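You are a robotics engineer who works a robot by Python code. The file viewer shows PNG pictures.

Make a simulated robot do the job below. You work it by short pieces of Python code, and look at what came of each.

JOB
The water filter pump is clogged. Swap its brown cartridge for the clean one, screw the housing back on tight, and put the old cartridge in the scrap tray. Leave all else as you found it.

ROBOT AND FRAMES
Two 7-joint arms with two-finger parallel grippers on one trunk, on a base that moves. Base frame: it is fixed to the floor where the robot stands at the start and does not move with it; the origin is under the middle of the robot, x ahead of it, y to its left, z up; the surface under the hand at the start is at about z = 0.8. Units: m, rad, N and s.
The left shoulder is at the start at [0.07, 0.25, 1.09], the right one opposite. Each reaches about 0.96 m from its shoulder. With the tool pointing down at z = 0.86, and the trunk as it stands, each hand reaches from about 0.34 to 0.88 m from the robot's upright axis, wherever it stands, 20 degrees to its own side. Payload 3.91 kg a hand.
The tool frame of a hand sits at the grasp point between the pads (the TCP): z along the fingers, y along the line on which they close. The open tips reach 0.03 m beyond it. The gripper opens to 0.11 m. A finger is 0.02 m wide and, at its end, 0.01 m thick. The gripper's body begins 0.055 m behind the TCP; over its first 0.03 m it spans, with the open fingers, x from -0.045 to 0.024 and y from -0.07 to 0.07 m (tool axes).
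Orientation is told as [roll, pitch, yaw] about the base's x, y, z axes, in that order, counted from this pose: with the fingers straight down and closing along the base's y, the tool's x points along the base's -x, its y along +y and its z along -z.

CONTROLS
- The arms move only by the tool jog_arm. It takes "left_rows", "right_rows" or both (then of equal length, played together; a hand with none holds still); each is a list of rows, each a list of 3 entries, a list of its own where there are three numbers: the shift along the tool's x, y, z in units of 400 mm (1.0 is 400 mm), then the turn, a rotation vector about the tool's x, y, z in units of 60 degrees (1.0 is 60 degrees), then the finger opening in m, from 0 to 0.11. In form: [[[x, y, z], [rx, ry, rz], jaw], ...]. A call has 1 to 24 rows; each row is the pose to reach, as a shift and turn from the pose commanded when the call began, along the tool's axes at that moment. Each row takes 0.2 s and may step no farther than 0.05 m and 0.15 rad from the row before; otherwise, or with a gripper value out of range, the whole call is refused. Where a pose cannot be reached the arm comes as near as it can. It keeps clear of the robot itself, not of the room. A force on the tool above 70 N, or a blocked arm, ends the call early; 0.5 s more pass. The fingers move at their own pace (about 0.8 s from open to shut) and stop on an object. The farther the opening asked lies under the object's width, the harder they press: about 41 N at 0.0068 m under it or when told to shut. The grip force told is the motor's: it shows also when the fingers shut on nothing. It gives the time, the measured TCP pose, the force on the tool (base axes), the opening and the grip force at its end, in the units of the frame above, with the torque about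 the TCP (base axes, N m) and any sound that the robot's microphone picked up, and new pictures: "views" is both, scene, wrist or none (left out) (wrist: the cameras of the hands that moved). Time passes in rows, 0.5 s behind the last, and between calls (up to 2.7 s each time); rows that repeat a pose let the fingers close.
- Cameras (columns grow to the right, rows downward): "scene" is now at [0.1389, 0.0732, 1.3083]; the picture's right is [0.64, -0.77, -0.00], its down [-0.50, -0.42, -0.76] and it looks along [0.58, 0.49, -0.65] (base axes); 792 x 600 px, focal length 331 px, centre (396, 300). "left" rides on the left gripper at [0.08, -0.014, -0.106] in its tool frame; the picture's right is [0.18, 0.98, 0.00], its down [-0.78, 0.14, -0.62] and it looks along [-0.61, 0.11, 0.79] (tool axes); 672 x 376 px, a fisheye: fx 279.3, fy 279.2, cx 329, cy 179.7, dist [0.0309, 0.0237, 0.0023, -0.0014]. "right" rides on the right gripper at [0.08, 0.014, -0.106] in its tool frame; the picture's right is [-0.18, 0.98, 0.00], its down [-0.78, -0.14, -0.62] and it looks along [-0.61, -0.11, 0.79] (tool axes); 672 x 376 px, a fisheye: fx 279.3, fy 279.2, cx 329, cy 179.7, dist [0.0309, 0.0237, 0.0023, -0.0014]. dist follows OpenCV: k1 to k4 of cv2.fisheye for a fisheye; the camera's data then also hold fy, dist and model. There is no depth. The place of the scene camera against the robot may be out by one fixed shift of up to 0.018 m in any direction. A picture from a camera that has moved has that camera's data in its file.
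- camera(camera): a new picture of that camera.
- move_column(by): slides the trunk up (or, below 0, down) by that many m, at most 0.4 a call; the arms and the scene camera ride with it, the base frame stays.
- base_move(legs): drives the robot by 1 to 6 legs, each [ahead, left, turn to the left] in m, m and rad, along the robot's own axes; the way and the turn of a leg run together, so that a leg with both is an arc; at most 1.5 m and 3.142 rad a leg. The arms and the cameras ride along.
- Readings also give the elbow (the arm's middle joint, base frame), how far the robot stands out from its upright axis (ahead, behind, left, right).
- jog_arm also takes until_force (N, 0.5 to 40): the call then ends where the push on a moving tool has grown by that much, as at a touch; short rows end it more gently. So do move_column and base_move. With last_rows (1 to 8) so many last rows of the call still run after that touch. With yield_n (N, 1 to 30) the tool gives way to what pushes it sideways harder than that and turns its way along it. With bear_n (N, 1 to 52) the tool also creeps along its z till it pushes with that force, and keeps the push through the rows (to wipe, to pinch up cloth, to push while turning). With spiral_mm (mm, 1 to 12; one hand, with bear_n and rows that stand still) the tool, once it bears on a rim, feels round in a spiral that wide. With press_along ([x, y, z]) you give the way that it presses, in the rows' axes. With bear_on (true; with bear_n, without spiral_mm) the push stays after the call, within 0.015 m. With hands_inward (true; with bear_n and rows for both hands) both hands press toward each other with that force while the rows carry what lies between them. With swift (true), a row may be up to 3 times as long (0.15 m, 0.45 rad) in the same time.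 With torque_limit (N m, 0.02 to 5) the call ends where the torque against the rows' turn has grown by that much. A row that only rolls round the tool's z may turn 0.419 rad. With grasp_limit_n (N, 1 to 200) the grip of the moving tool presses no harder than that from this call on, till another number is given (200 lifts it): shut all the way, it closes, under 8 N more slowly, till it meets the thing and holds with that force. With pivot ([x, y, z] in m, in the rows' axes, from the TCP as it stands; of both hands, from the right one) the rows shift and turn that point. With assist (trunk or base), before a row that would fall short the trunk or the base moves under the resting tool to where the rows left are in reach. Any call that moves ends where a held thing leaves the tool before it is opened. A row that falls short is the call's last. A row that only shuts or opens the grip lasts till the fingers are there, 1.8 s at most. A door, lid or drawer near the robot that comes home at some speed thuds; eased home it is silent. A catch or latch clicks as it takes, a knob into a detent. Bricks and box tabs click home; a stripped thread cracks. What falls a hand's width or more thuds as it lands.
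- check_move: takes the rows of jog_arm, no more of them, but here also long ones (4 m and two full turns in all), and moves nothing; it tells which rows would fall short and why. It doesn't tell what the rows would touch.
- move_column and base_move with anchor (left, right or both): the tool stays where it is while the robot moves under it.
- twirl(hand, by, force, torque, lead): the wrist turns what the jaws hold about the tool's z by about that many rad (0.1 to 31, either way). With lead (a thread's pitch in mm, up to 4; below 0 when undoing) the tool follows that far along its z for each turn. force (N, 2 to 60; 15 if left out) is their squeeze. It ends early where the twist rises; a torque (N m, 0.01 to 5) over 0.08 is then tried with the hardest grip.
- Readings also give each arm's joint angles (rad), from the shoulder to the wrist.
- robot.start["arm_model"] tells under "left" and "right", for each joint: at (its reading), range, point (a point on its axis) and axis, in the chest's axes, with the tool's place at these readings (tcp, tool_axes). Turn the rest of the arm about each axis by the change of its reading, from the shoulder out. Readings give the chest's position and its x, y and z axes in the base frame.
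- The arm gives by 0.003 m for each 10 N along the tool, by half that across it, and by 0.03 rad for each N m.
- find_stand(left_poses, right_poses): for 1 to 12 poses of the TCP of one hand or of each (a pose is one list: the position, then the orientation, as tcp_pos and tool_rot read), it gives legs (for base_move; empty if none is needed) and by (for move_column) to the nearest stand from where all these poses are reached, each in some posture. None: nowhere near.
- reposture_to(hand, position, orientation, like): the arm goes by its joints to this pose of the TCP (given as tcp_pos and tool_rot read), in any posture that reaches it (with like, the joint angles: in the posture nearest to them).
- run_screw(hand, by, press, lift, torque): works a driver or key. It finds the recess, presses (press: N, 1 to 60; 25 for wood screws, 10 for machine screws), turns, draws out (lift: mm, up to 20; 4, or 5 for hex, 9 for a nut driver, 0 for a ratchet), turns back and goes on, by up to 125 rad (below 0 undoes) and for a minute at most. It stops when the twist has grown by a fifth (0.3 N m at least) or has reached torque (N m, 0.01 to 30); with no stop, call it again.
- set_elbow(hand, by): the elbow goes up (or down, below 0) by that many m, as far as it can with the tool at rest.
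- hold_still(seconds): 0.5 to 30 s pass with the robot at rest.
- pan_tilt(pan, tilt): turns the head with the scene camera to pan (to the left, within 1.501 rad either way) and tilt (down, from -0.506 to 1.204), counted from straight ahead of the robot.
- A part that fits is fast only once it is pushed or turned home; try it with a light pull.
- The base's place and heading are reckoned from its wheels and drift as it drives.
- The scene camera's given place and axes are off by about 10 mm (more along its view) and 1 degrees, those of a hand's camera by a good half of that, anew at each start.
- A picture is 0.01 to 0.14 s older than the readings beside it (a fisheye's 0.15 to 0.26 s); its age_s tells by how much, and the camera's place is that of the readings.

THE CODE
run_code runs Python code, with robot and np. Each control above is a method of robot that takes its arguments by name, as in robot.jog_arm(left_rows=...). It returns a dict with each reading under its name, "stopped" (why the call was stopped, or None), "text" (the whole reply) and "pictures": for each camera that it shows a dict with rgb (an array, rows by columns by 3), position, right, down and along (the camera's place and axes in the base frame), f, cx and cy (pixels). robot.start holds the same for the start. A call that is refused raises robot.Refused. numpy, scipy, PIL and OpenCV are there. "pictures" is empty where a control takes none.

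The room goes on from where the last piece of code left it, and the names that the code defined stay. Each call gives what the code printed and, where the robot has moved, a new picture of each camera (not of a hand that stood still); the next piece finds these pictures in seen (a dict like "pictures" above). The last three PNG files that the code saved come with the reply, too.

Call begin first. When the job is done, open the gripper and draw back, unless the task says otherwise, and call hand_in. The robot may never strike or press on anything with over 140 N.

Request:
begin()

```text
The code runs in /workdir/runs/start0.
time_s: 0.0
left_tcp_pos: [0.4372, 0.5543, 1.0355]
left_tool_rot: [-0.001, 0.0, 0.0]
left_contact_force: [0.4, 0.0, 0.4]
left_torque: [0.01, 0.04, 0.03]
left_opening: 0.1098
left_gripper_force: 0.1
left_joint angles: [0.072, 1.691, 0.199, 1.864, 1.766, -1.789, 0.321]
left_elbow: [0.0853, 0.6458, 1.1433]
right_tcp_pos: [0.5494, 0.0934, 1.0452]
right_tool_rot: [-0.002, 0.001, -0.001]
right_contact_force: [-0.5, -0.2, 0.8]
right_torque: [0.01, 0.01, 0.01]
right_opening: 0.11
right_gripper_force: 0.0
right_joint angles: [1.637, 0.054, -1.267, 1.447, -1.543, 1.881, -1.733]
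right_elbow: [0.4691, -0.2501, 1.1249]
trunk travel left (down, up): [-0.525, 0.415]
robot x, y, heading: [0.0004, -0.002, -0.002]
stands out: [0.595, 0.29, 0.72, 0.322]
chest position: [0.0043, 0.0036, 1.0898]
chest axes: [[1.0, 0.0, -0.0034], [0.0, 1.0, -0.0022], [0.0034, 0.0022, 1.0]]
head pan, tilt: [0.695, 0.707]
at 0 s; pictures: scene, right, left
```

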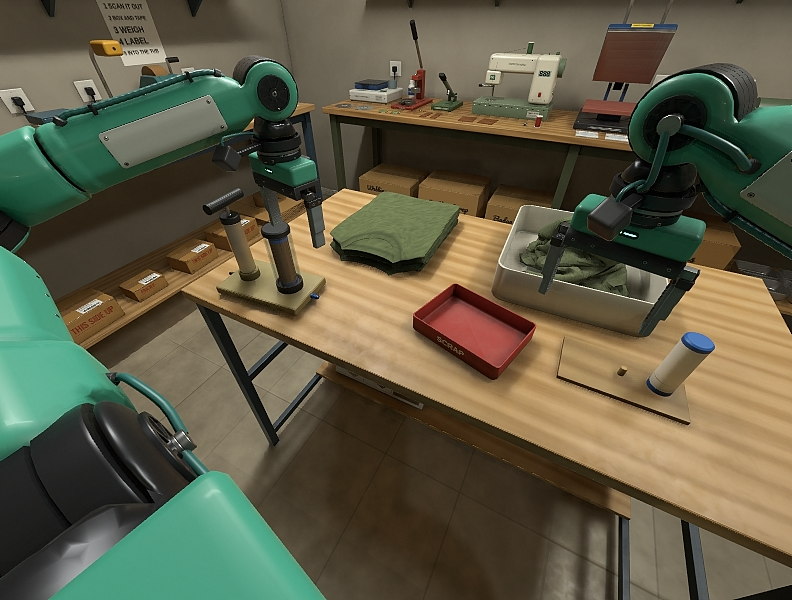

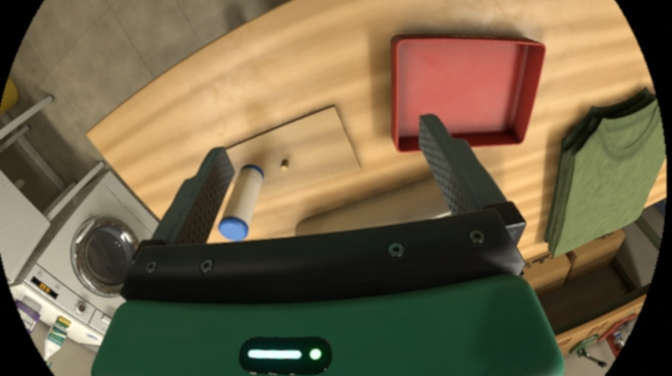

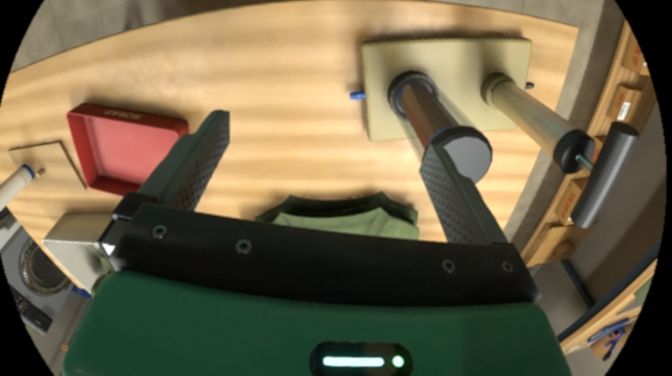

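```python
import numpy as np, cv2
from PIL import Image
print(robot.start.keys())
for k,v in robot.start['pictures'].items():
    print(k,{a:(b if a!='rgb' else b.shape) for a,b in v.items()})
print(robot.start['arm_model'])
def crop(p,x0,y0,x1,y1,s,name):
    im=Image.fromarray(p['rgb']).crop((x0,y0,x1,y1)).resize((int((x1-x0)*s),int((y1-y0)*s)),Image.LANCZOS); im.save(name)
P=robot.start['pictures']
crop(P['scene'],180,160,360,330,5,'a.png')
crop(P['scene'],540,300,740,440,5,'b.png')
crop(P['left'],330,10,660,250,3,'c.png')
```

```text
dict_keys(['stopped', 'text', 'time_s', 'left_tcp_pos', 'left_tool_rot', 'left_contact_force', 'left_torque', 'left_opening', 'left_gripper_force', 'left_joint angles', 'left_elbow', 'right_tcp_pos', 'right_tool_rot', 'right_contact_force', 'right_torque', 'right_opening', 'right_gripper_force', 'right_joint angles', 'right_elbow', 'trunk travel left (down, up)', 'robot x, y, heading', 'stands out', 'chest position', 'chest axes', 'head pan, tilt', 'pictures', 'arm_model'])
scene {'position': array([0.1389, 0.0732, 1.3083]), 'right': array([ 6.395e-01, -7.688e-01, -4.000e-04]), 'down': array([-0.5014, -0.4166, -0.7583]), 'along': array([ 0.5828,  0.4851, -0.6519]), 'f': 330.7, 'cx': 396.0, 'cy': 300.0, 'age_s': 0.032, 'rgb': (600, 792, 3)}
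right {'position': array([0.4696, 0.1085, 1.1486]), 'right': array([ 0.178 ,  0.9841, -0.0014]), 'down': array([ 0.7769, -0.1397,  0.614 ]), 'along': array([ 0.604 , -0.1104, -0.7893]), 'f': 279.3, 'cx': 329.0, 'cy': 179.7, 'fy': 279.2, 'dist': array([ 0.0309,  0.0237,  0.0023, -0.0014]), 'model': 'fisheye', 'age_s': 0.195, 'rgb': (376, 672, 3)}
left {'position': array([0.3577, 0.538 , 1.1411]), 'right': array([-1.773e-01,  9.841e-01, -7.000e-04]), 'down': array([0.776 , 0.1402, 0.6149]), 'along': array([ 0.6052,  0.1084, -0.7887]), 'f': 279.3, 'cx': 329.0, 'cy': 179.7, 'fy': 279.2, 'dist': array([ 0.0309,  0.0237,  0.0023, -0.0014]), 'model': 'fisheye', 'age_s': 0.229, 'rgb': (376, 672, 3)}
{'left': {'at': [0.07103, 1.69157, 0.19844, 1.86349, 1.7661, -1.78966, 0.32166], 'range': [[-1.15192, 2.96706], [-0.40143, 2.56563], [-2.56563, 2.56563], [0.03491, 2.51327], [-2.86234, 2.86234], [-2.00713, 2.00713], [-3.00197, 3.00197]], 'point': [[0.0663, 0.172, 0.0009], [0.0663, 0.2476, 0.0011], [0.0653, 0.3667, 0.0158], [0.082, 0.6441, 0.0554], [0.1969, 0.6262, 0.0855], [0.4296, 0.5483, 0.1412], [0.4299, 0.5485, 0.0862]], 'axis': [[0.0, -1.0, -0.0022], [0.9972, -0.0002, 0.0743], [0.009, -0.9924, -0.1224], [0.269, 0.1203, -0.9556], [-0.9247, 0.3097, -0.2213], [-0.3164, -0.9486, -0.0054], [-0.0058, -0.0038, 1.0]], 'slides': [False, False, False, False, False, False, False], 'tcp': [0.4306, 0.549, -0.0488], 'tool_axes': [[-1.0, 0.0003, -0.0058], [0.0003, 1.0, 0.0038], [0.0058, 0.0038, -1.0]]}, 'right': {'at': [1.63747, 0.05341, -1.26781, 1.44688, -1.54287, 1.88129, -1.73381], 'range': [[-1.15192, 2.96706], [-0.40143, 2.56563], [-2.56563, 2.56563], [0.03491, 2.51327], [-2.86234, 2.86234], [-2.00713, 2.00713], [-3.00197, 3.00197]], 'point': [[0.0663, -0.1768, 0.0002], [0.0663, -0.2524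, 0.0], [0.1859, -0.2589, 0.0084], [0.4654, -0.2548, 0.0339], [0.5032, -0.1471, 0.0712], [0.5417, 0.089, 0.1491], [0.542, 0.0892, 0.0941]], 'axis': [[0.0, -1.0, -0.0022], [0.0699, 0.0022, -0.9976], [0.9961, -0.0535, 0.0697], [-0.0826, -0.3001, 0.9503], [0.1529, 0.9385, 0.3096], [-0.9867, 0.1624, -0.0051], [0.0057, 0.0035, -1.0]], 'slides': [False, False, False, False, False, False, False], 'tcp': [0.5428, 0.0897, -0.0409], 'tool_axes': [[-1.0, 0.0001, -0.0057], [0.0001, 1.0, 0.0035], [0.0057, 0.0035, -1.0]]}}
at 0 s; pictures: a.png, b.png, c.png
```

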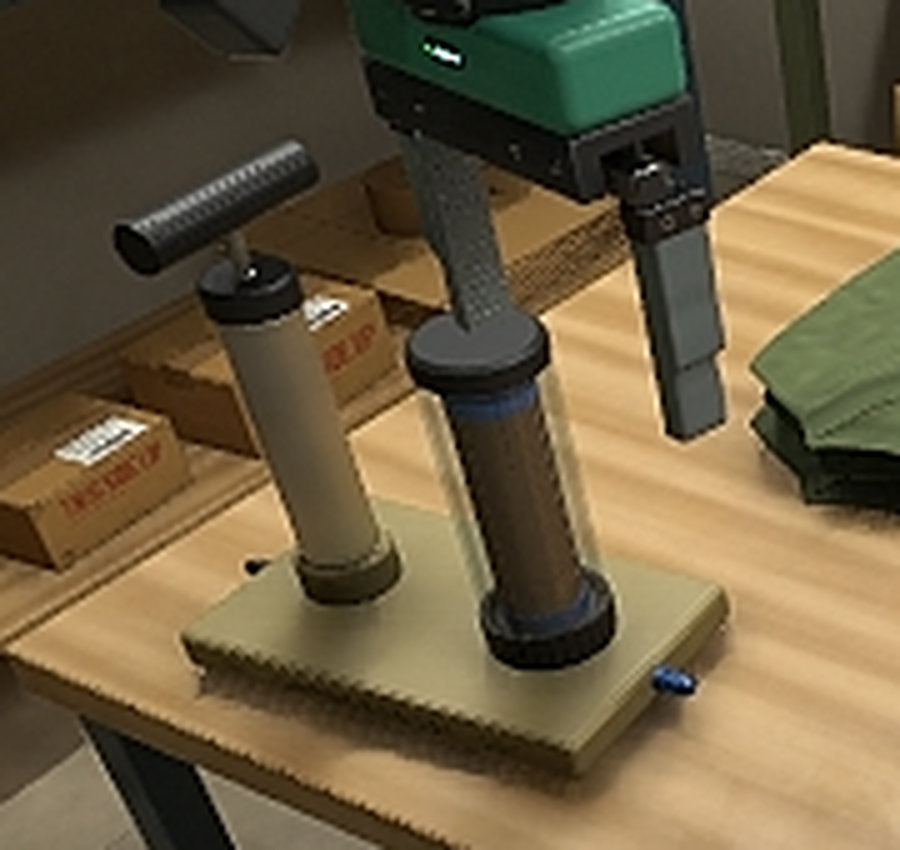

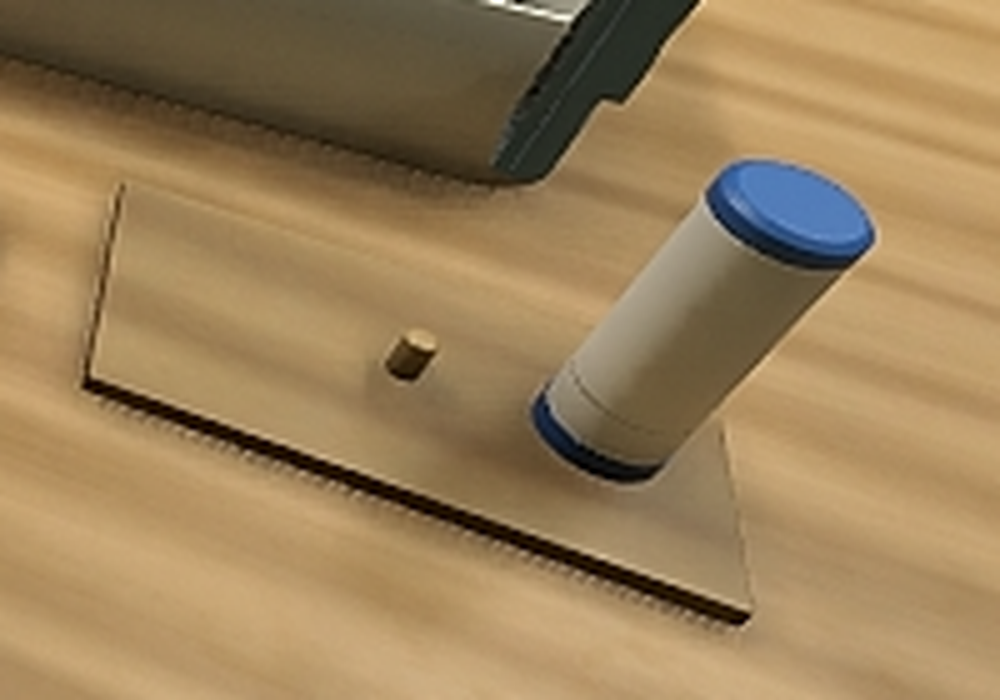

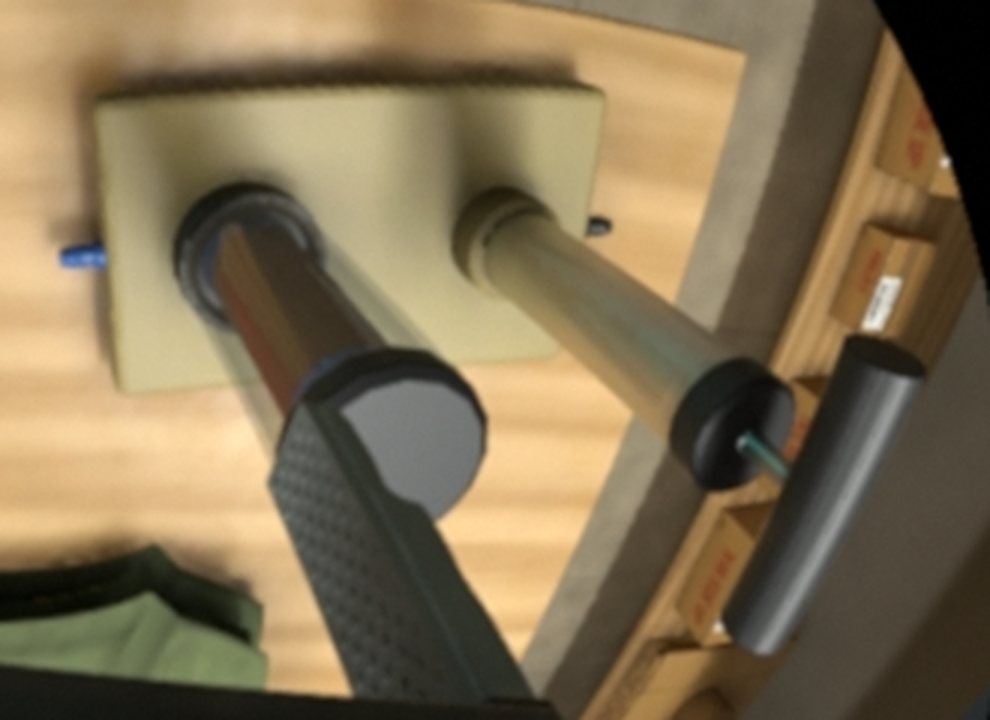

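```python
from scipy.spatial.transform import Rotation as Rot
def ray(p,u,v):
    if p.get('model')=='fisheye':
        K=np.array([[p['f'],0,p['cx']],[0,p['fy'],p['cy']],[0,0,1.]])
        xd=(u-p['cx'])/p['f']; yd=(v-p['cy'])/p['fy']
        td=np.hypot(xd,yd); k=p['dist']; t=td
        for _ in range(20):
            t=td/(1+k[0]*t**2+k[1]*t**4+k[2]*t**6+k[3]*t**8)
        d=np.array([np.sin(t)*xd/max(td,1e-9),np.sin(t)*yd/max(td,1e-9),np.cos(t)])
    else:
        d=np.array([(u-p['cx'])/p['f'],(v-p['cy'])/p['f'],1.])
    w=d[0]*np.array(p['right'])+d[1]*np.array(p['down'])+d[2]*np.array(p['along'])
    return np.array(p['position']),w/np.linalg.norm(w)
def proj(p,X):
    X=np.atleast_2d(X)-np.array(p['position'])
    x=X@np.array(p['right']);y=X@np.array(p['down']);z=X@np.array(p['along'])
    if p.get('model')=='fisheye':
        r=np.hypot(x,y);t=np.arctan2(r,z);k=p['dist']
        td=t*(1+k[0]*t**2+k[1]*t**4+k[2]*t**6+k[3]*t**8)
        return np.stack([p['cx']+p['f']*td*x/np.maximum(r,1e-9),p['cy']+p['fy']*td*y/np.maximum(r,1e-9)],1)
    return np.stack([p['cx']+p['f']*x/z,p['cy']+p['f']*y/z],1)
def onz(p,u,v,z):
    o,d=ray(p,u,v); return o+d*(z-o[2])/d[2]
def tri(*obs):
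    A=np.zeros((3,3));b=np.zeros(3);R=[]
    for p,u,v in obs:
        o,d=ray(p,u,v);M=np.eye(3)-np.outer(d,d);A+=M;b+=M@o;R.append((o,M))
    X=np.linalg.solve(A,b)
    return X,[round(float(np.linalg.norm(M@(X-o))),4) for o,M in R]
np.set_printoptions(precision=4,suppress=True,linewidth=150)
S,L,Rr=P['scene'],P['left'],P['right']
print('cap top',tri((S,180+478/5,160+343/5),(L,330+400/3,10+450/3)))
print('blue nozzle',tri((S,180+690/5,160+685/5),(L,330+65/3,10+258/3)))
print('base corner near right',tri((S,180+575/5,160+750/5),(L,330+98/3,10+103/3)))
print('base corner far right',tri((S,180+724/5,160+588/5),(L,330+120/3,10+392/3)))
print('base corner near left',tri((S,180+183/5,160+638/5),(L,330+603/3,10+92/3)))
print('pump top',tri((S,180+248/5,160+274/5),(L,330+745/3,10+440/3)))
print('handle near',tri((S,180+137/5,160+249/5),(L,330+885/3,10+358/3)))
print('table corner',tri((S,181,291),(L,330+745/3,10+52/3)))
print('clean top',tri((S,540+795/5,300+207/5),(Rr,233,229)))
print('peg top',tri((S,540+420/5,300+338/5),(Rr,284,165)))
print('tray',[onz(S,u,v,0.83) for u,v in [(413,315),(455,284),(536,324),(497,368)]])
print('board',[onz(S,u,v,0.805) for u,v in [(557,375),(564,337),(690,422)]])
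```

```text
cap top (array([0.4508, 0.6593, 0.9737]), [0.002, 0.002])
blue nozzle (array([0.4746, 0.5875, 0.8134]), [0.0006, 0.0006])
base corner near right (array([0.4084, 0.5852, 0.8199]), [0.0, 0.0])
base corner far right (array([0.5282, 0.6238, 0.8214]), [0.0007, 0.0007])
base corner near left (array([0.3404, 0.7957, 0.8168]), [0.0012, 0.0012])
pump top (array([0.4142, 0.763 , 0.9865]), [0.0005, 0.0005])
handle near (array([0.3723, 0.7541, 1.0156]), [0.0007, 0.0007])
table corner (array([0.2887, 0.8937, 0.7873]), [0.0014, 0.0014])
clean top (array([ 0.7095, -0.0648,  0.9175]), [0.0051, 0.0051])
peg top (array([0.6789, 0.0014, 0.8313]), [0.0056, 0.0056])
tray [array([0.5521, 0.3706, 0.83  ]), array([0.6995, 0.3593, 0.83  ]), array([0.6916, 0.1607, 0.83  ]), array([0.5385, 0.1707, 0.83  ])]
board [array([0.6155, 0.0832, 0.805 ]), array([0.7205, 0.1059, 0.805 ]), array([ 0.6608, -0.1169,  0.805 ])]
at 0 s; pictures: none, as the robot has not moved
```

```python
R0=np.diag([-1.,1,-1])
ST={'r':robot.start}
def upd(r):
    ST['r']=r; return r
def rpy2R(a): return Rot.from_euler('xyz',a).as_matrix()@R0
def R2rpy(R): return Rot.from_matrix(R@R0).as_euler('xyz')
def pose(h,r=None):
    r=r or ST['r']; return np.array(r[h+'_tcp_pos']),rpy2R(r[h+'_tool_rot'])
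JAW={'left':0.11,'right':0.11}
def show(r=None,hs=('left','right')):
    r=r or ST['r']
    for h in hs:
        print(h,'pos',r[h+'_tcp_pos'],'rot',r[h+'_tool_rot'],'F',r[h+'_contact_force'],'T',r[h+'_torque'],'open',r[h+'_opening'],'gf',r[h+'_gripper_force'])
    if r.get('stopped'): print('STOPPED',r['stopped'])
    for l in r['text'].split('\n'):
        if 'sound' in l.lower() or 'heard' in l.lower(): print(l)
def mkrows(h,p,R,jaw,step=0.03,rstep=0.1,n=None,hold=0):
    p0,Rc=pose(h)
    d=Rc.T@(np.array(p)-p0); rv=Rot.from_matrix(Rc.T@R).as_rotvec()
    n=n or max(1,int(np.ceil(np.linalg.norm(d)/step)),int(np.ceil(np.linalg.norm(rv)/rstep)))
    rows=[[list(d*(i/n)/0.4),list(rv*(i/n)/(np.pi/3)),jaw] for i in range(1,n+1)]
    return rows+[rows[-1]]*hold
def goto(h,p=None,R=None,jaw=None,step=0.03,rstep=0.1,hold=0,views='none',**kw):
    if jaw is not None: JAW[h]=jaw
    p0,Rc=pose(h)
    p=p0 if p is None else np.array(p,float); R=Rc if R is None else R
    while True:
        rows=mkrows(h,p,R,JAW[h],step,rstep,hold=hold)
        last=len(rows)<=24
        a=dict(kw); a[h+'_rows']=rows[:24]
        if last and views!='none': a['views']=views
        r=upd(robot.jog_arm(**a))
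        if last or r['stopped']: break
        if np.linalg.norm(pose(h)[0]-p0)<1e-3 and np.abs(pose(h)[1]-Rc).max()<1e-2: print('no progress');break
        p0,Rc=pose(h)
    if r['stopped']: print('STOPPED:',r['stopped'])
    return r
def rel(h,d,jaw=None,step=0.03,hold=0,n=None,**kw):
    "shift by d (base axes) from commanded pose"
    if jaw is not None: JAW[h]=jaw
    _,Rc=pose(h); d=Rc.T@np.array(d,float)
    n=n or max(1,int(np.ceil(np.linalg.norm(d)/step)))
    rows=[[list(d*(i/n)/0.4),[0,0,0],JAW[h]] for i in range(1,n+1)]; rows+= [rows[-1]]*hold
    kw[h+'_rows']=rows
    r=upd(robot.jog_arm(**kw))
    if r['stopped']: print('STOPPED:',r['stopped'])
    return r
def cam(c):
    r=robot.camera(camera=c); return r['pictures'][c]
def save(p,name): Image.fromarray(p['rgb']).save(name)
print('table edge',[onz(S,u,v,0.79) for u,v in [(181,291),(400,385),(620,490),(790,556)]])
r=rel('left',[0,0,0.09]); show()
r=rel('right',[0,0,0.08]); show()
r=upd(robot.pan_tilt(pan=1.4,tilt=0.9)); save(r['pictures']['scene'],'a.png'); Sl=r['pictures']['scene']
r=upd(robot.pan_tilt(pan=0.0,tilt=1.1)); save(r['pictures']['scene'],'b.png'); Sd=r['pictures']['scene']
r=upd(robot.pan_tilt(pan=0.695,tilt=0.707))
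print(r['text'])
```

```text
table edge [array([0.2873, 0.8915, 0.79  ]), array([0.4215, 0.2989, 0.79  ]), array([ 0.4857, -0.0578,  0.79  ]), array([ 0.5389, -0.2418,  0.79  ])]
left pos [0.4355, 0.5517, 1.1276] rot [-0.002, 0.0, 0.0] F [-0.7, -1.0, -0.1] T [0.01, 0.0, 0.01] open 0.1098 gf 0.1
right pos [0.5494, 0.0933, 1.0454] rot [-0.002, 0.001, -0.001] F [0.4, -0.1, -0.5] T [-0.03, 0.0, 0.02] open 0.11 gf 0.1
left pos [0.4356, 0.5516, 1.1277] rot [-0.002, 0.0, 0.0] F [0.0, 0.1, 0.0] T [0.02, 0.01, 0.02] open 0.1098 gf 0.1
right pos [0.5479, 0.0915, 1.1244] rot [-0.002, 0.001, -0.001] F [-0.2, 0.1, -0.6] T [-0.01, 0.04, -0.02] open 0.11 gf 0.1
time_s: 8.4
left_tcp_pos: [0.4355, 0.5516, 1.1277]
left_tool_rot: [-0.002, 0.0, 0.0]
left_contact_force: [-0.3, 0.5, 0.2]
left_torque: [-0.03, -0.01, -0.01]
left_opening: 0.1098
left_gripper_force: 0.1
left_joint angles: [0.051, 1.892, 0.276, 1.763, 1.958, -1.813, 0.276]
left_elbow: [0.0846, 0.6282, 1.2246]
right_tcp_pos: [0.5478, 0.0915, 1.1244]
right_tool_rot: [-0.002, 0.001, -0.001]
right_contact_force: [-0.5, -0.8, -0.4]
right_torque: [0.02, 0.03, 0.02]
right_opening: 0.11
right_gripper_force: 0.1
right_joint angles: [1.929, 0.066, -1.449, 1.351, -1.248, 1.782, -1.801]
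right_elbow: [0.4441, -0.2566, 1.233]
trunk travel left (down, up): [-0.525, 0.415]
robot x, y, heading: [0.0004, -0.002, -0.002]
stands out: [0.596, 0.29, 0.706, 0.324]
chest position: [0.0045, 0.0025, 1.0913]
chest axes: [[1.0, 0.0, -0.0033], [0.0, 1.0, -0.0022], [0.0033, 0.0022, 1.0]]
head pan, tilt: [0.696, 0.709]
at 8 s; pictures: scene, right, left, a.png, b.png
```

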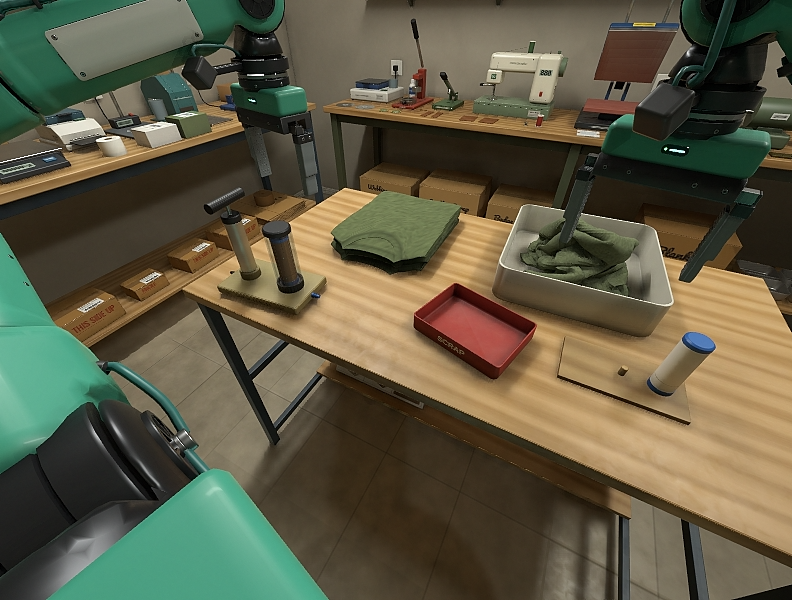

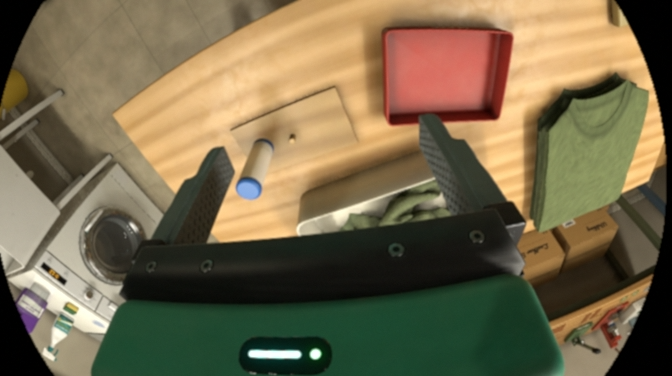

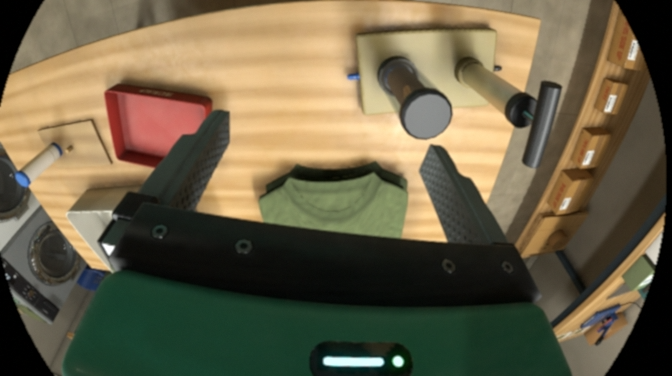

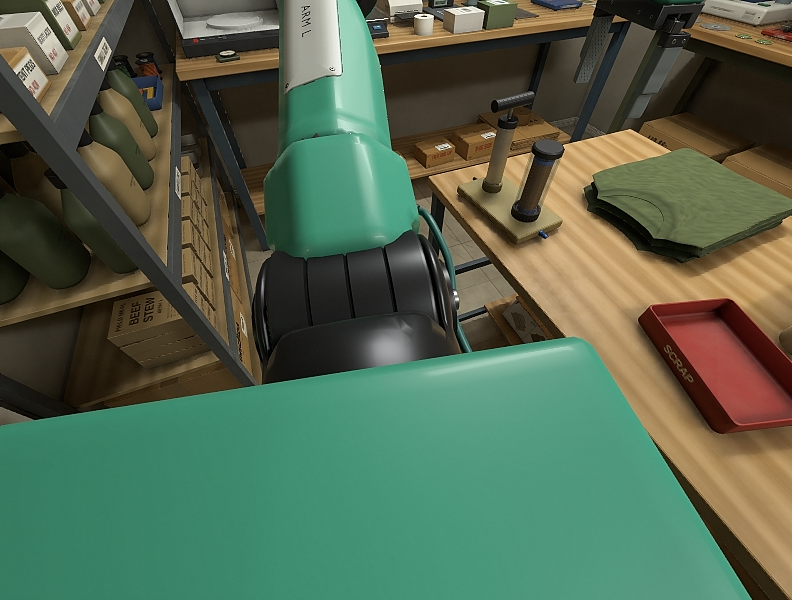

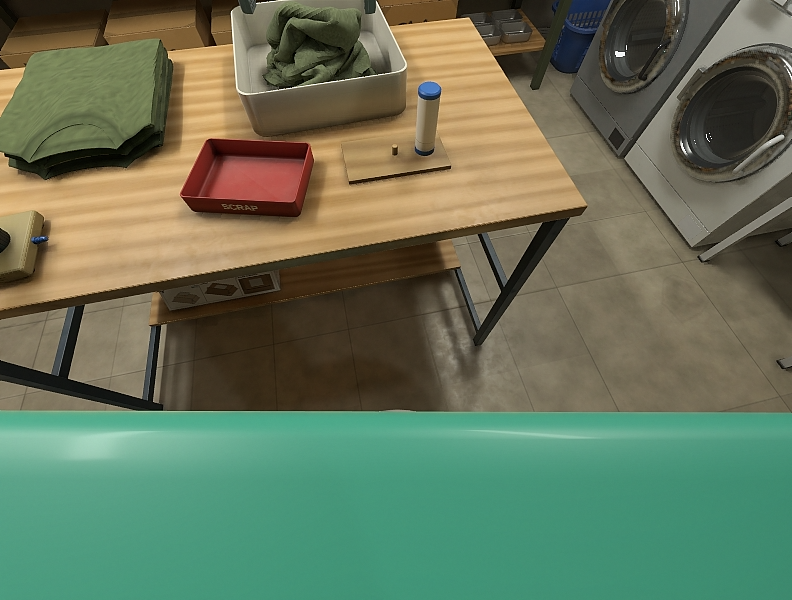

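```python
print(Sl['position'],Sl['along'])
print('bench leg',onz(Sl,268,250,0), 'bench corner z.9',onz(Sl,177,75,0.9))
for uv in [(10,70),(130,230),(250,380),(178,20),(185,140),(240,235),(255,340),(100,60)]:
    o,d=ray(Sl,*uv); print(uv,d,'bearing',np.degrees(np.arctan2(d[1],d[0])).round(1), onz(Sl,*uv,0.0),onz(Sl,*uv,0.15))
print('table edge',[onz(Sd,u,v,0.79) for u,v in [(0,310),(300,256),(586,205)]],onz(Sl,429,177,0.79))
print('legs',onz(Sd,477,345,0),onz(S,273,445,0))
r=upd(robot.pan_tilt(pan=1.5,tilt=0.35)); save(r['pictures']['scene'],'a.png'); Sl2=r['pictures']['scene']
crop(Sl,0,0,396,430,2,'b.png')
```

```text
[0.0707 0.0976 1.2894] [ 0.1042  0.6115 -0.7844]
bench leg [-0.409   1.5837  0.    ] bench corner z.9 [-0.4213  1.4485  0.9   ]
(10, 70) [-0.5637  0.7996 -0.2073] bearing 125.2 [-3.4354  5.0713  0.    ] [-3.0276  4.4927  0.15  ]
(130, 230) [-0.5069  0.7019 -0.5004] bearing 125.8 [-1.2356  1.9064  0.    ] [-1.0837  1.696   0.15  ]
(250, 380) [-0.3249  0.4469 -0.8335] bearing 126.0 [-0.4318  0.789   0.    ] [-0.3734  0.7086  0.15  ]
(178, 20) [-0.293   0.9399 -0.1755] bearing 107.3 [-2.0829  7.0047  0.    ] [-1.8324  6.2012  0.15  ]
(185, 140) [-0.3578  0.8545 -0.3766] bearing 112.7 [-1.1544  3.023   0.    ] [-1.0119  2.6827  0.15  ]
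(240, 235) [-0.2972  0.7517 -0.5887] bearing 111.6 [-0.5802  1.7441  0.    ] [-0.5045  1.5526  0.15  ]
(255, 340) [-0.3038  0.5405 -0.7846] bearing 119.3 [-0.4286  0.9859  0.    ] [-0.3705  0.8825  0.15  ]
(100, 60) [-0.4448  0.8688 -0.2174] bearing 117.1 [-2.5674  5.2504  0.    ] [-2.2605  4.651   0.15  ]
table edge [array([0.3567, 0.6371, 0.79  ]), array([0.4619, 0.17  , 0.79  ]), array([ 0.5803, -0.3614,  0.79  ])] [0.299  0.8924 0.79  ]
legs [ 0.5726 -0.3263  0.    ] [0.3052 0.8553 0.    ]
at 10 s; pictures: scene, a.png, b.png
```

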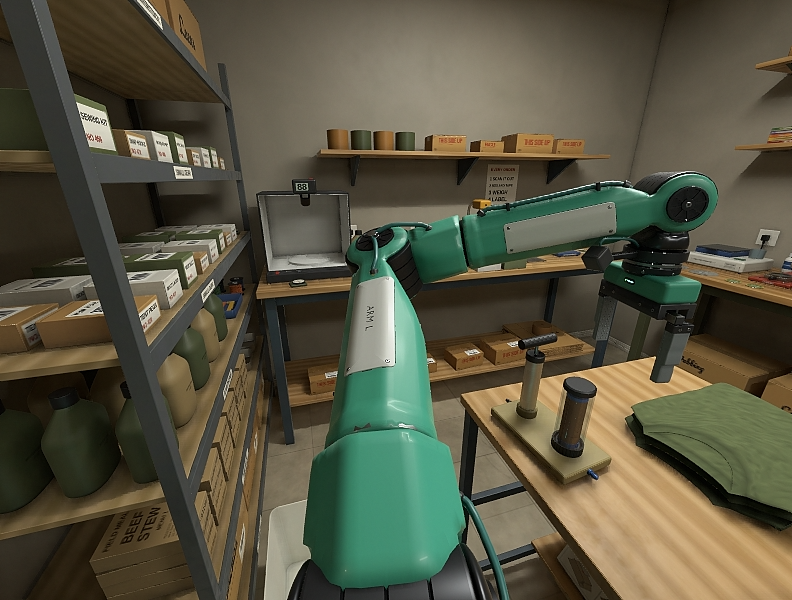

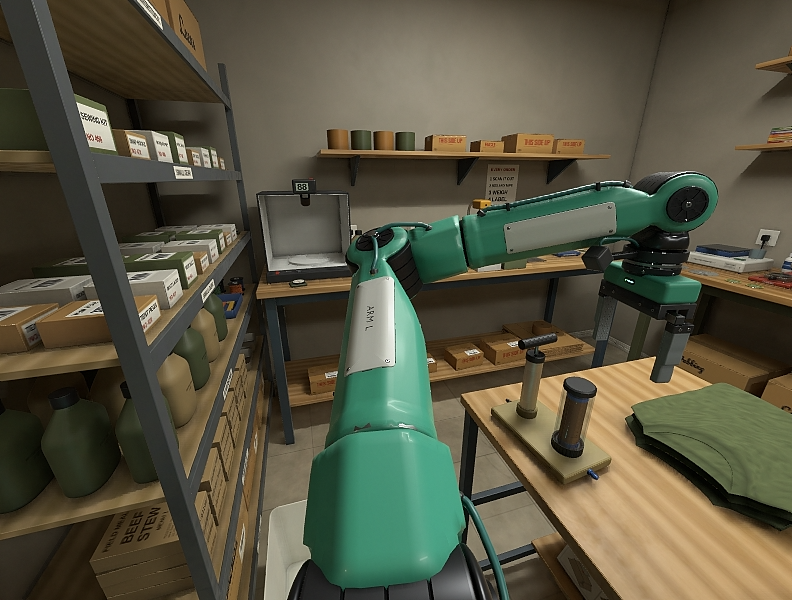

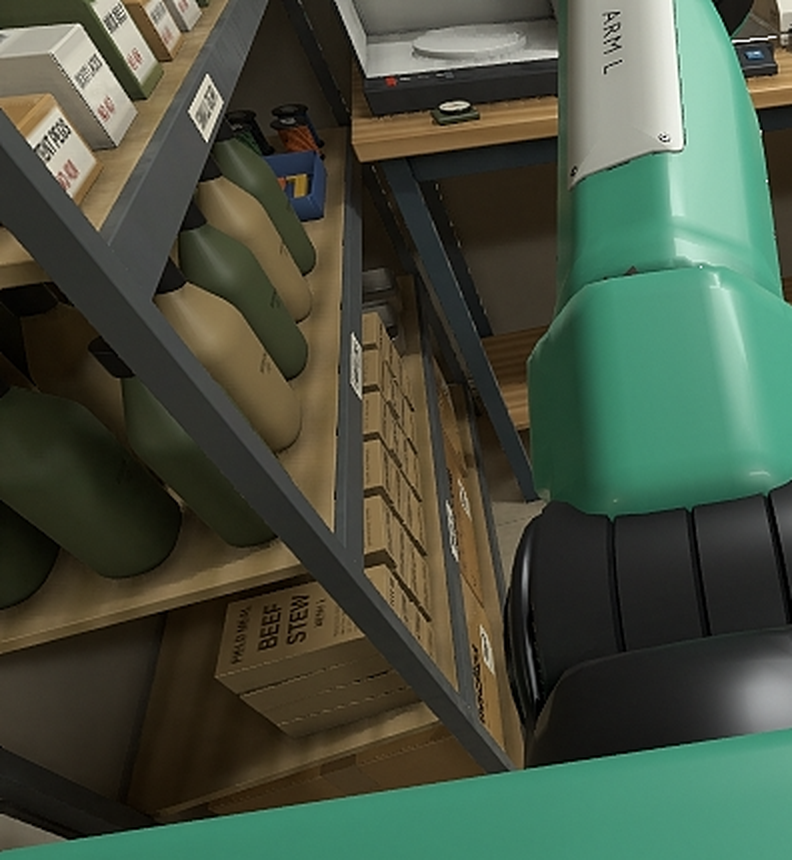

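```python
print('tub corner',[onz(Sl2,272,508,z) for z in (0,0.15,0.3,0.45)])
print('tub side',[onz(Sl2,265,598,z) for z in (0,0.15,0.3,0.45)])
print('rack floor line',[onz(Sl2,u,v,0) for u,v in [(274,400),(262,500),(252,598)]])
print('bench leg',onz(Sl2,290,443,0))
crop(Sl2,200,400,560,600,3,'a.png')
```

```text
tub corner [array([-0.407 ,  1.2013, -0.    ]), array([-0.3548,  1.082 ,  0.15  ]), array([-0.3026,  0.9627,  0.3   ]), array([-0.2504,  0.8434,  0.45  ])]
tub side [array([-0.3387,  0.8659,  0.    ]), array([-0.2941,  0.7838,  0.15  ]), array([-0.2495,  0.7018,  0.3   ]), array([-0.2049,  0.6197,  0.45  ])]
rack floor line [array([-0.6033,  1.9655,  0.    ]), array([-0.4623,  1.2436,  0.    ]), array([-0.3832,  0.8692,  0.    ])]
bench leg [-0.4148  1.5798  0.    ]
at 10 s; pictures: a.png
```

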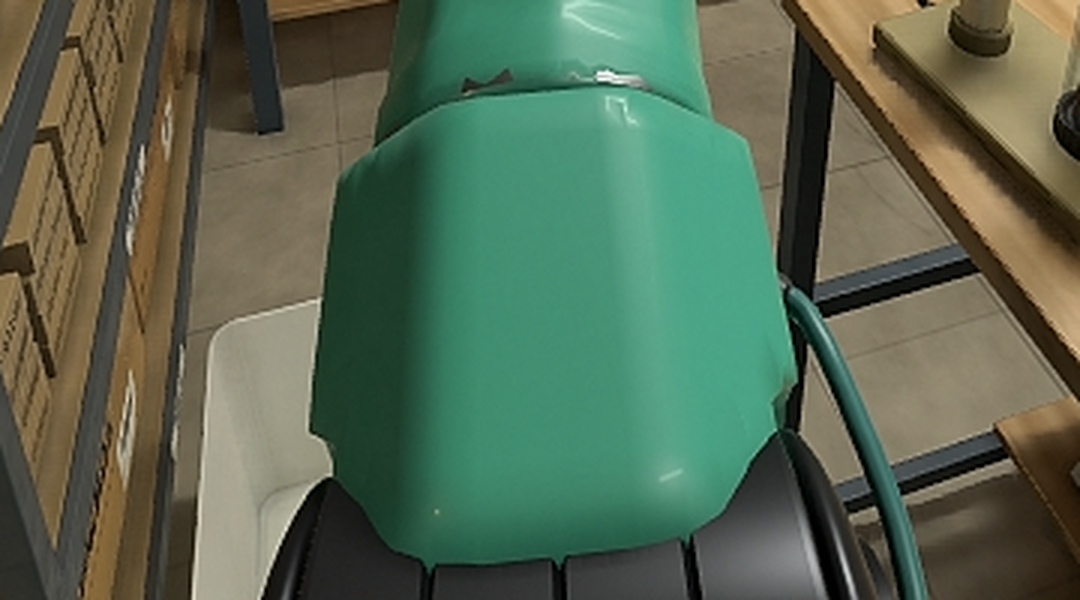

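```python
Rt=Rot.from_euler('z',np.pi/2).as_matrix()@Rot.from_euler('y',0.45).as_matrix()@R0
rows=mkrows('left',[0.33,0.42,1.15],Rt,0.11)
print(len(rows), robot.check_move(left_rows=rows)['text'])
Rt2=Rot.from_euler('z',-np.pi/2).as_matrix()@R0
rows=mkrows('left',[0.33,0.5,1.15],Rt2,0.11)
print(len(rows), robot.check_move(left_rows=rows)['text'])
```

```text
17 every row is in reach
16 every row is in reach
at 10 s; pictures: scene
```

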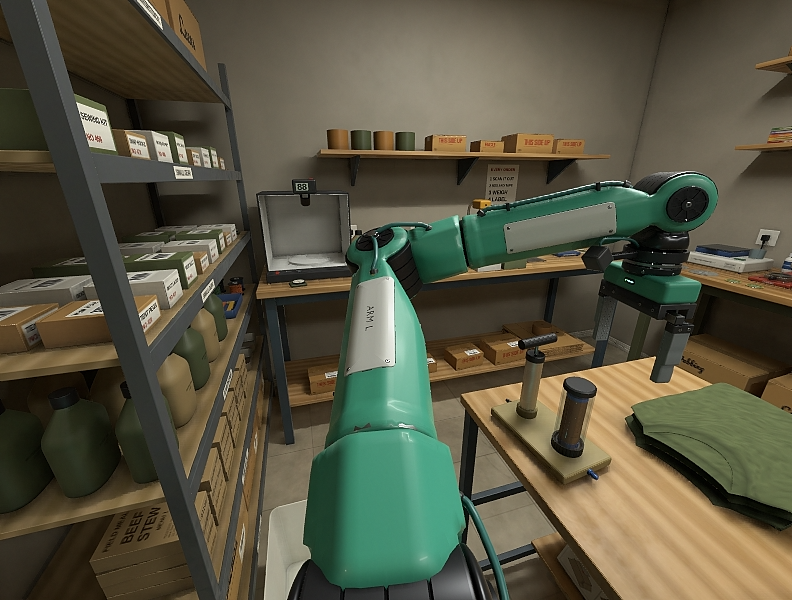

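```python
r=goto('left',[0.35,0.45,1.15],Rt); show(); print(r['left_elbow'])
Lf=cam('left'); crop(Lf,0,0,672,376,2,'a.png')
```

```text
left pos [0.351, 0.451, 1.1481] rot [-0.001, 0.451, 1.572] F [0.2, -0.1, 0.3] T [-0.02, -0.02, -0.03] open 0.1098 gf 0.1
right pos [0.5482, 0.0916, 1.1243] rot [-0.002, 0.001, -0.001] F [0.6, 0.2, -0.1] T [-0.01, -0.01, 0.0] open 0.11 gf 0.1
[-0.0149, 0.5987, 1.2699]
at 14 s; pictures: scene, left, a.png
```

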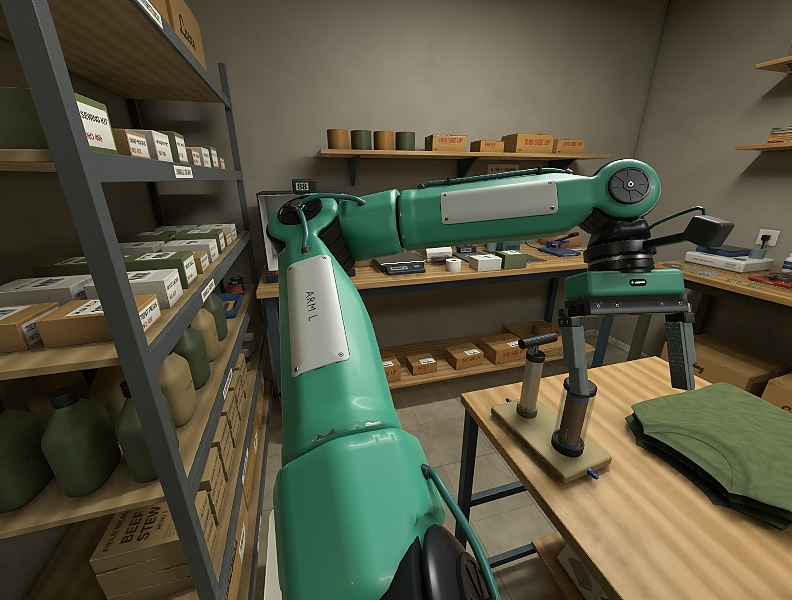

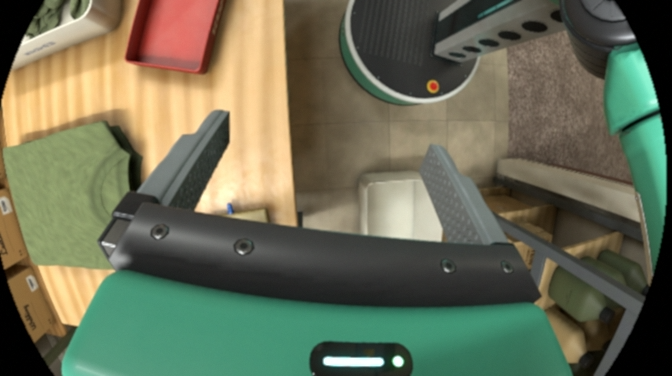

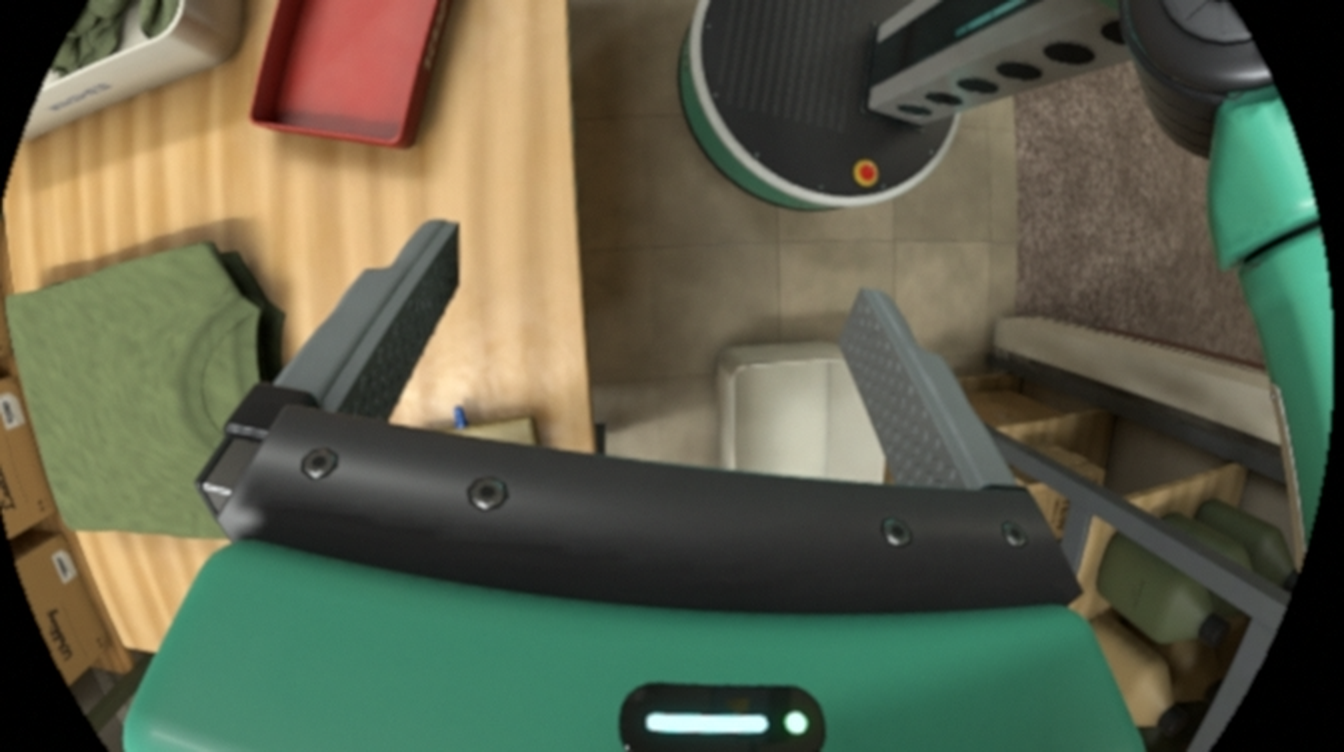

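```python
for z in (0,0.15,0.3): print(z,[onz(Lf,u/2,v/2,z) for u,v in [(722,350),(840,343),(725,460)]])
for z in (0,0.15,0.25): print('base rim',z,[onz(Lf,u/2,v/2,z) for u,v in [(692,50),(760,170),(860,200),(950,130)]])
print('rack post foot',onz(Lf,985/2,365/2,0))
print('table edge',[onz(Lf,u/2,v/2,0.79) for u,v in [(568,0),(578,250),(593,450)]])
```

```text
0 [array([0.0762, 0.6445, 0.    ]), array([-0.2174,  0.5816,  0.    ]), array([0.0137, 0.9201, 0.    ])]
0.15 [array([0.11  , 0.6186, 0.15  ]), array([-0.1492,  0.5631,  0.15  ]), array([0.0548, 0.8619, 0.15  ])]
0.3 [array([0.1437, 0.5928, 0.3   ]), array([-0.081 ,  0.5447,  0.3   ]), array([0.0959, 0.8038, 0.3   ])]
base rim 0 [array([ 0.2653, -0.0395,  0.    ]), array([0.0628, 0.2115, 0.    ]), array([-0.1969,  0.2271,  0.    ]), array([-0.4189, -0.0143,  0.    ])]
base rim 0.15 [array([0.2769, 0.0149, 0.15  ]), array([0.0982, 0.2365, 0.15  ]), array([-0.1311,  0.2502,  0.15  ]), array([-0.3271,  0.0371,  0.15  ])]
base rim 0.25 [array([0.2846, 0.0511, 0.25  ]), array([0.1217, 0.2531, 0.25  ]), array([-0.0872,  0.2656,  0.25  ]), array([-0.2659,  0.0713,  0.25  ])]
rack post foot [-0.6766  0.5711  0.    ]
table edge [array([0.4418, 0.2182, 0.79  ]), array([0.3951, 0.44  , 0.79  ]), array([0.3564, 0.6204, 0.79  ])]
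at 14 s; pictures: none, as the robot has not moved
```

```python
r=goto('left',[0.5,0.42,1.15],R0); show(); print(r['left_elbow'])
r=upd(robot.base_move(legs=[[0.09,0.17,0],[0,0,0.5]])); print(r['text'])
r=upd(robot.pan_tilt(pan=0.15,tilt=0.75))
```

```text
left pos [0.4988, 0.4208, 1.1501] rot [0.002, 0.006, -0.002] F [-0.2, -0.2, 0.2] T [0.01, -0.01, 0.0] open 0.1098 gf 0.0
right pos [0.5477, 0.0917, 1.1241] rot [-0.002, 0.001, -0.001] F [-0.6, -0.9, 0.2] T [0.01, 0.02, -0.03] open 0.11 gf 0.2
[0.1521, 0.5632, 1.3231]
time_s: 20.9
left_tcp_pos: [0.3265, 0.7853, 1.1497]
left_tool_rot: [0.002, 0.002, 0.503]
left_contact_force: [-0.6, 0.6, 0.9]
left_torque: [0.0, -0.01, 0.01]
left_opening: 0.1098
left_gripper_force: 0.0
left_joint angles: [-0.283, 2.213, 0.51, 1.759, 2.199, -1.593, 0.452]
left_elbow: [-0.0453, 0.7468, 1.3221]
right_tcp_pos: [0.5284, 0.5221, 1.1251]
right_tool_rot: [-0.002, 0.003, 0.504]
right_contact_force: [-0.2, 0.1, 0.8]
right_torque: [0.0, -0.04, -0.01]
right_opening: 0.11
right_gripper_force: 0.0
right_joint angles: [1.93, 0.065, -1.449, 1.349, -1.246, 1.784, -1.799]
right_elbow: [0.6011, 0.1682, 1.2339]
trunk travel left (down, up): [-0.524, 0.416]
robot x, y, heading: [0.0939, 0.1802, 0.504]
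stands out: [0.596, 0.29, 0.652, 0.324]
chest position: [0.095, 0.1793, 1.0891]
chest axes: [[0.8758, 0.4826, -0.0038], [-0.4826, 0.8758, -0.0013], [0.0027, 0.003, 1.0]]
head pan, tilt: [1.499, 0.353]
at 23 s; pictures: scene, right, left
```

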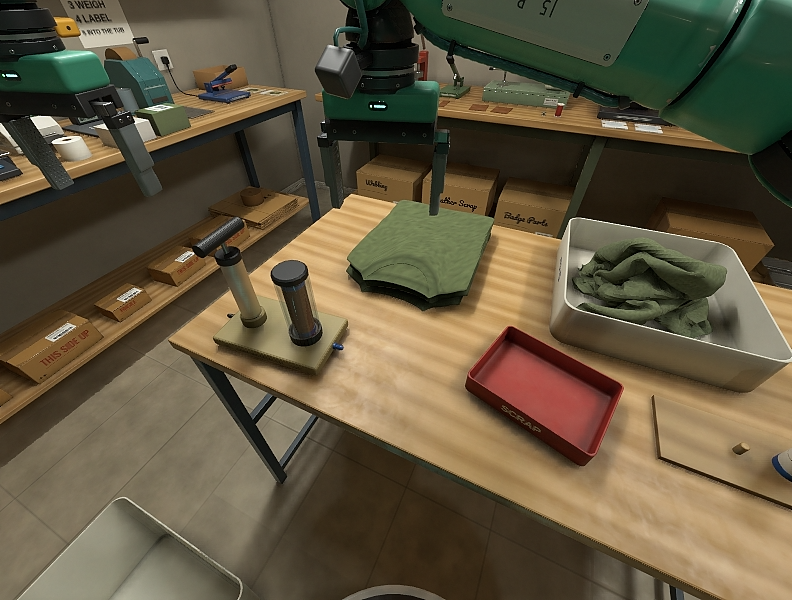

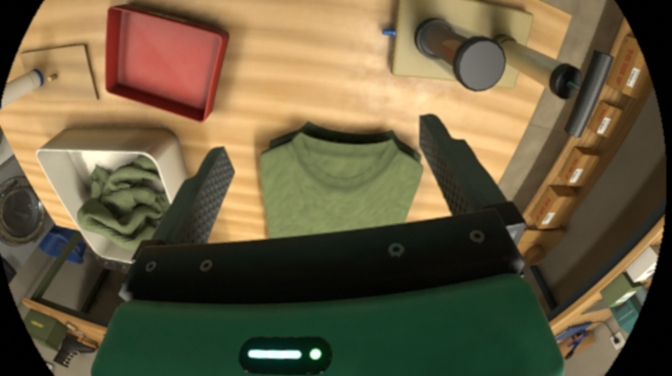

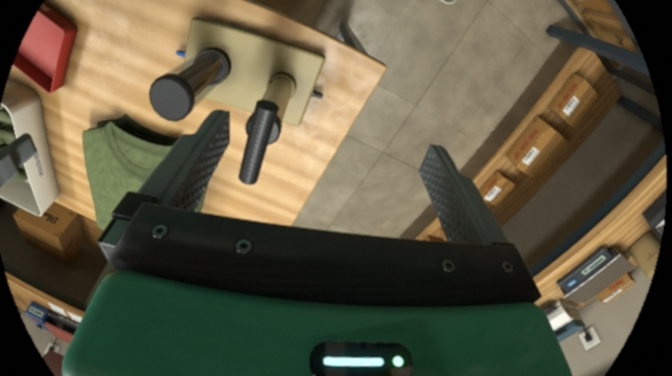

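```python
V1=dict(seen)
crop(V1['scene'],180,200,380,400,4.5,'a.png')
crop(V1['right'],370,0,630,160,4,'b.png')
crop(V1['left'],130,0,350,200,4.5,'c.png')
```

```text
at 23 s; pictures: a.png, b.png, c.png
```

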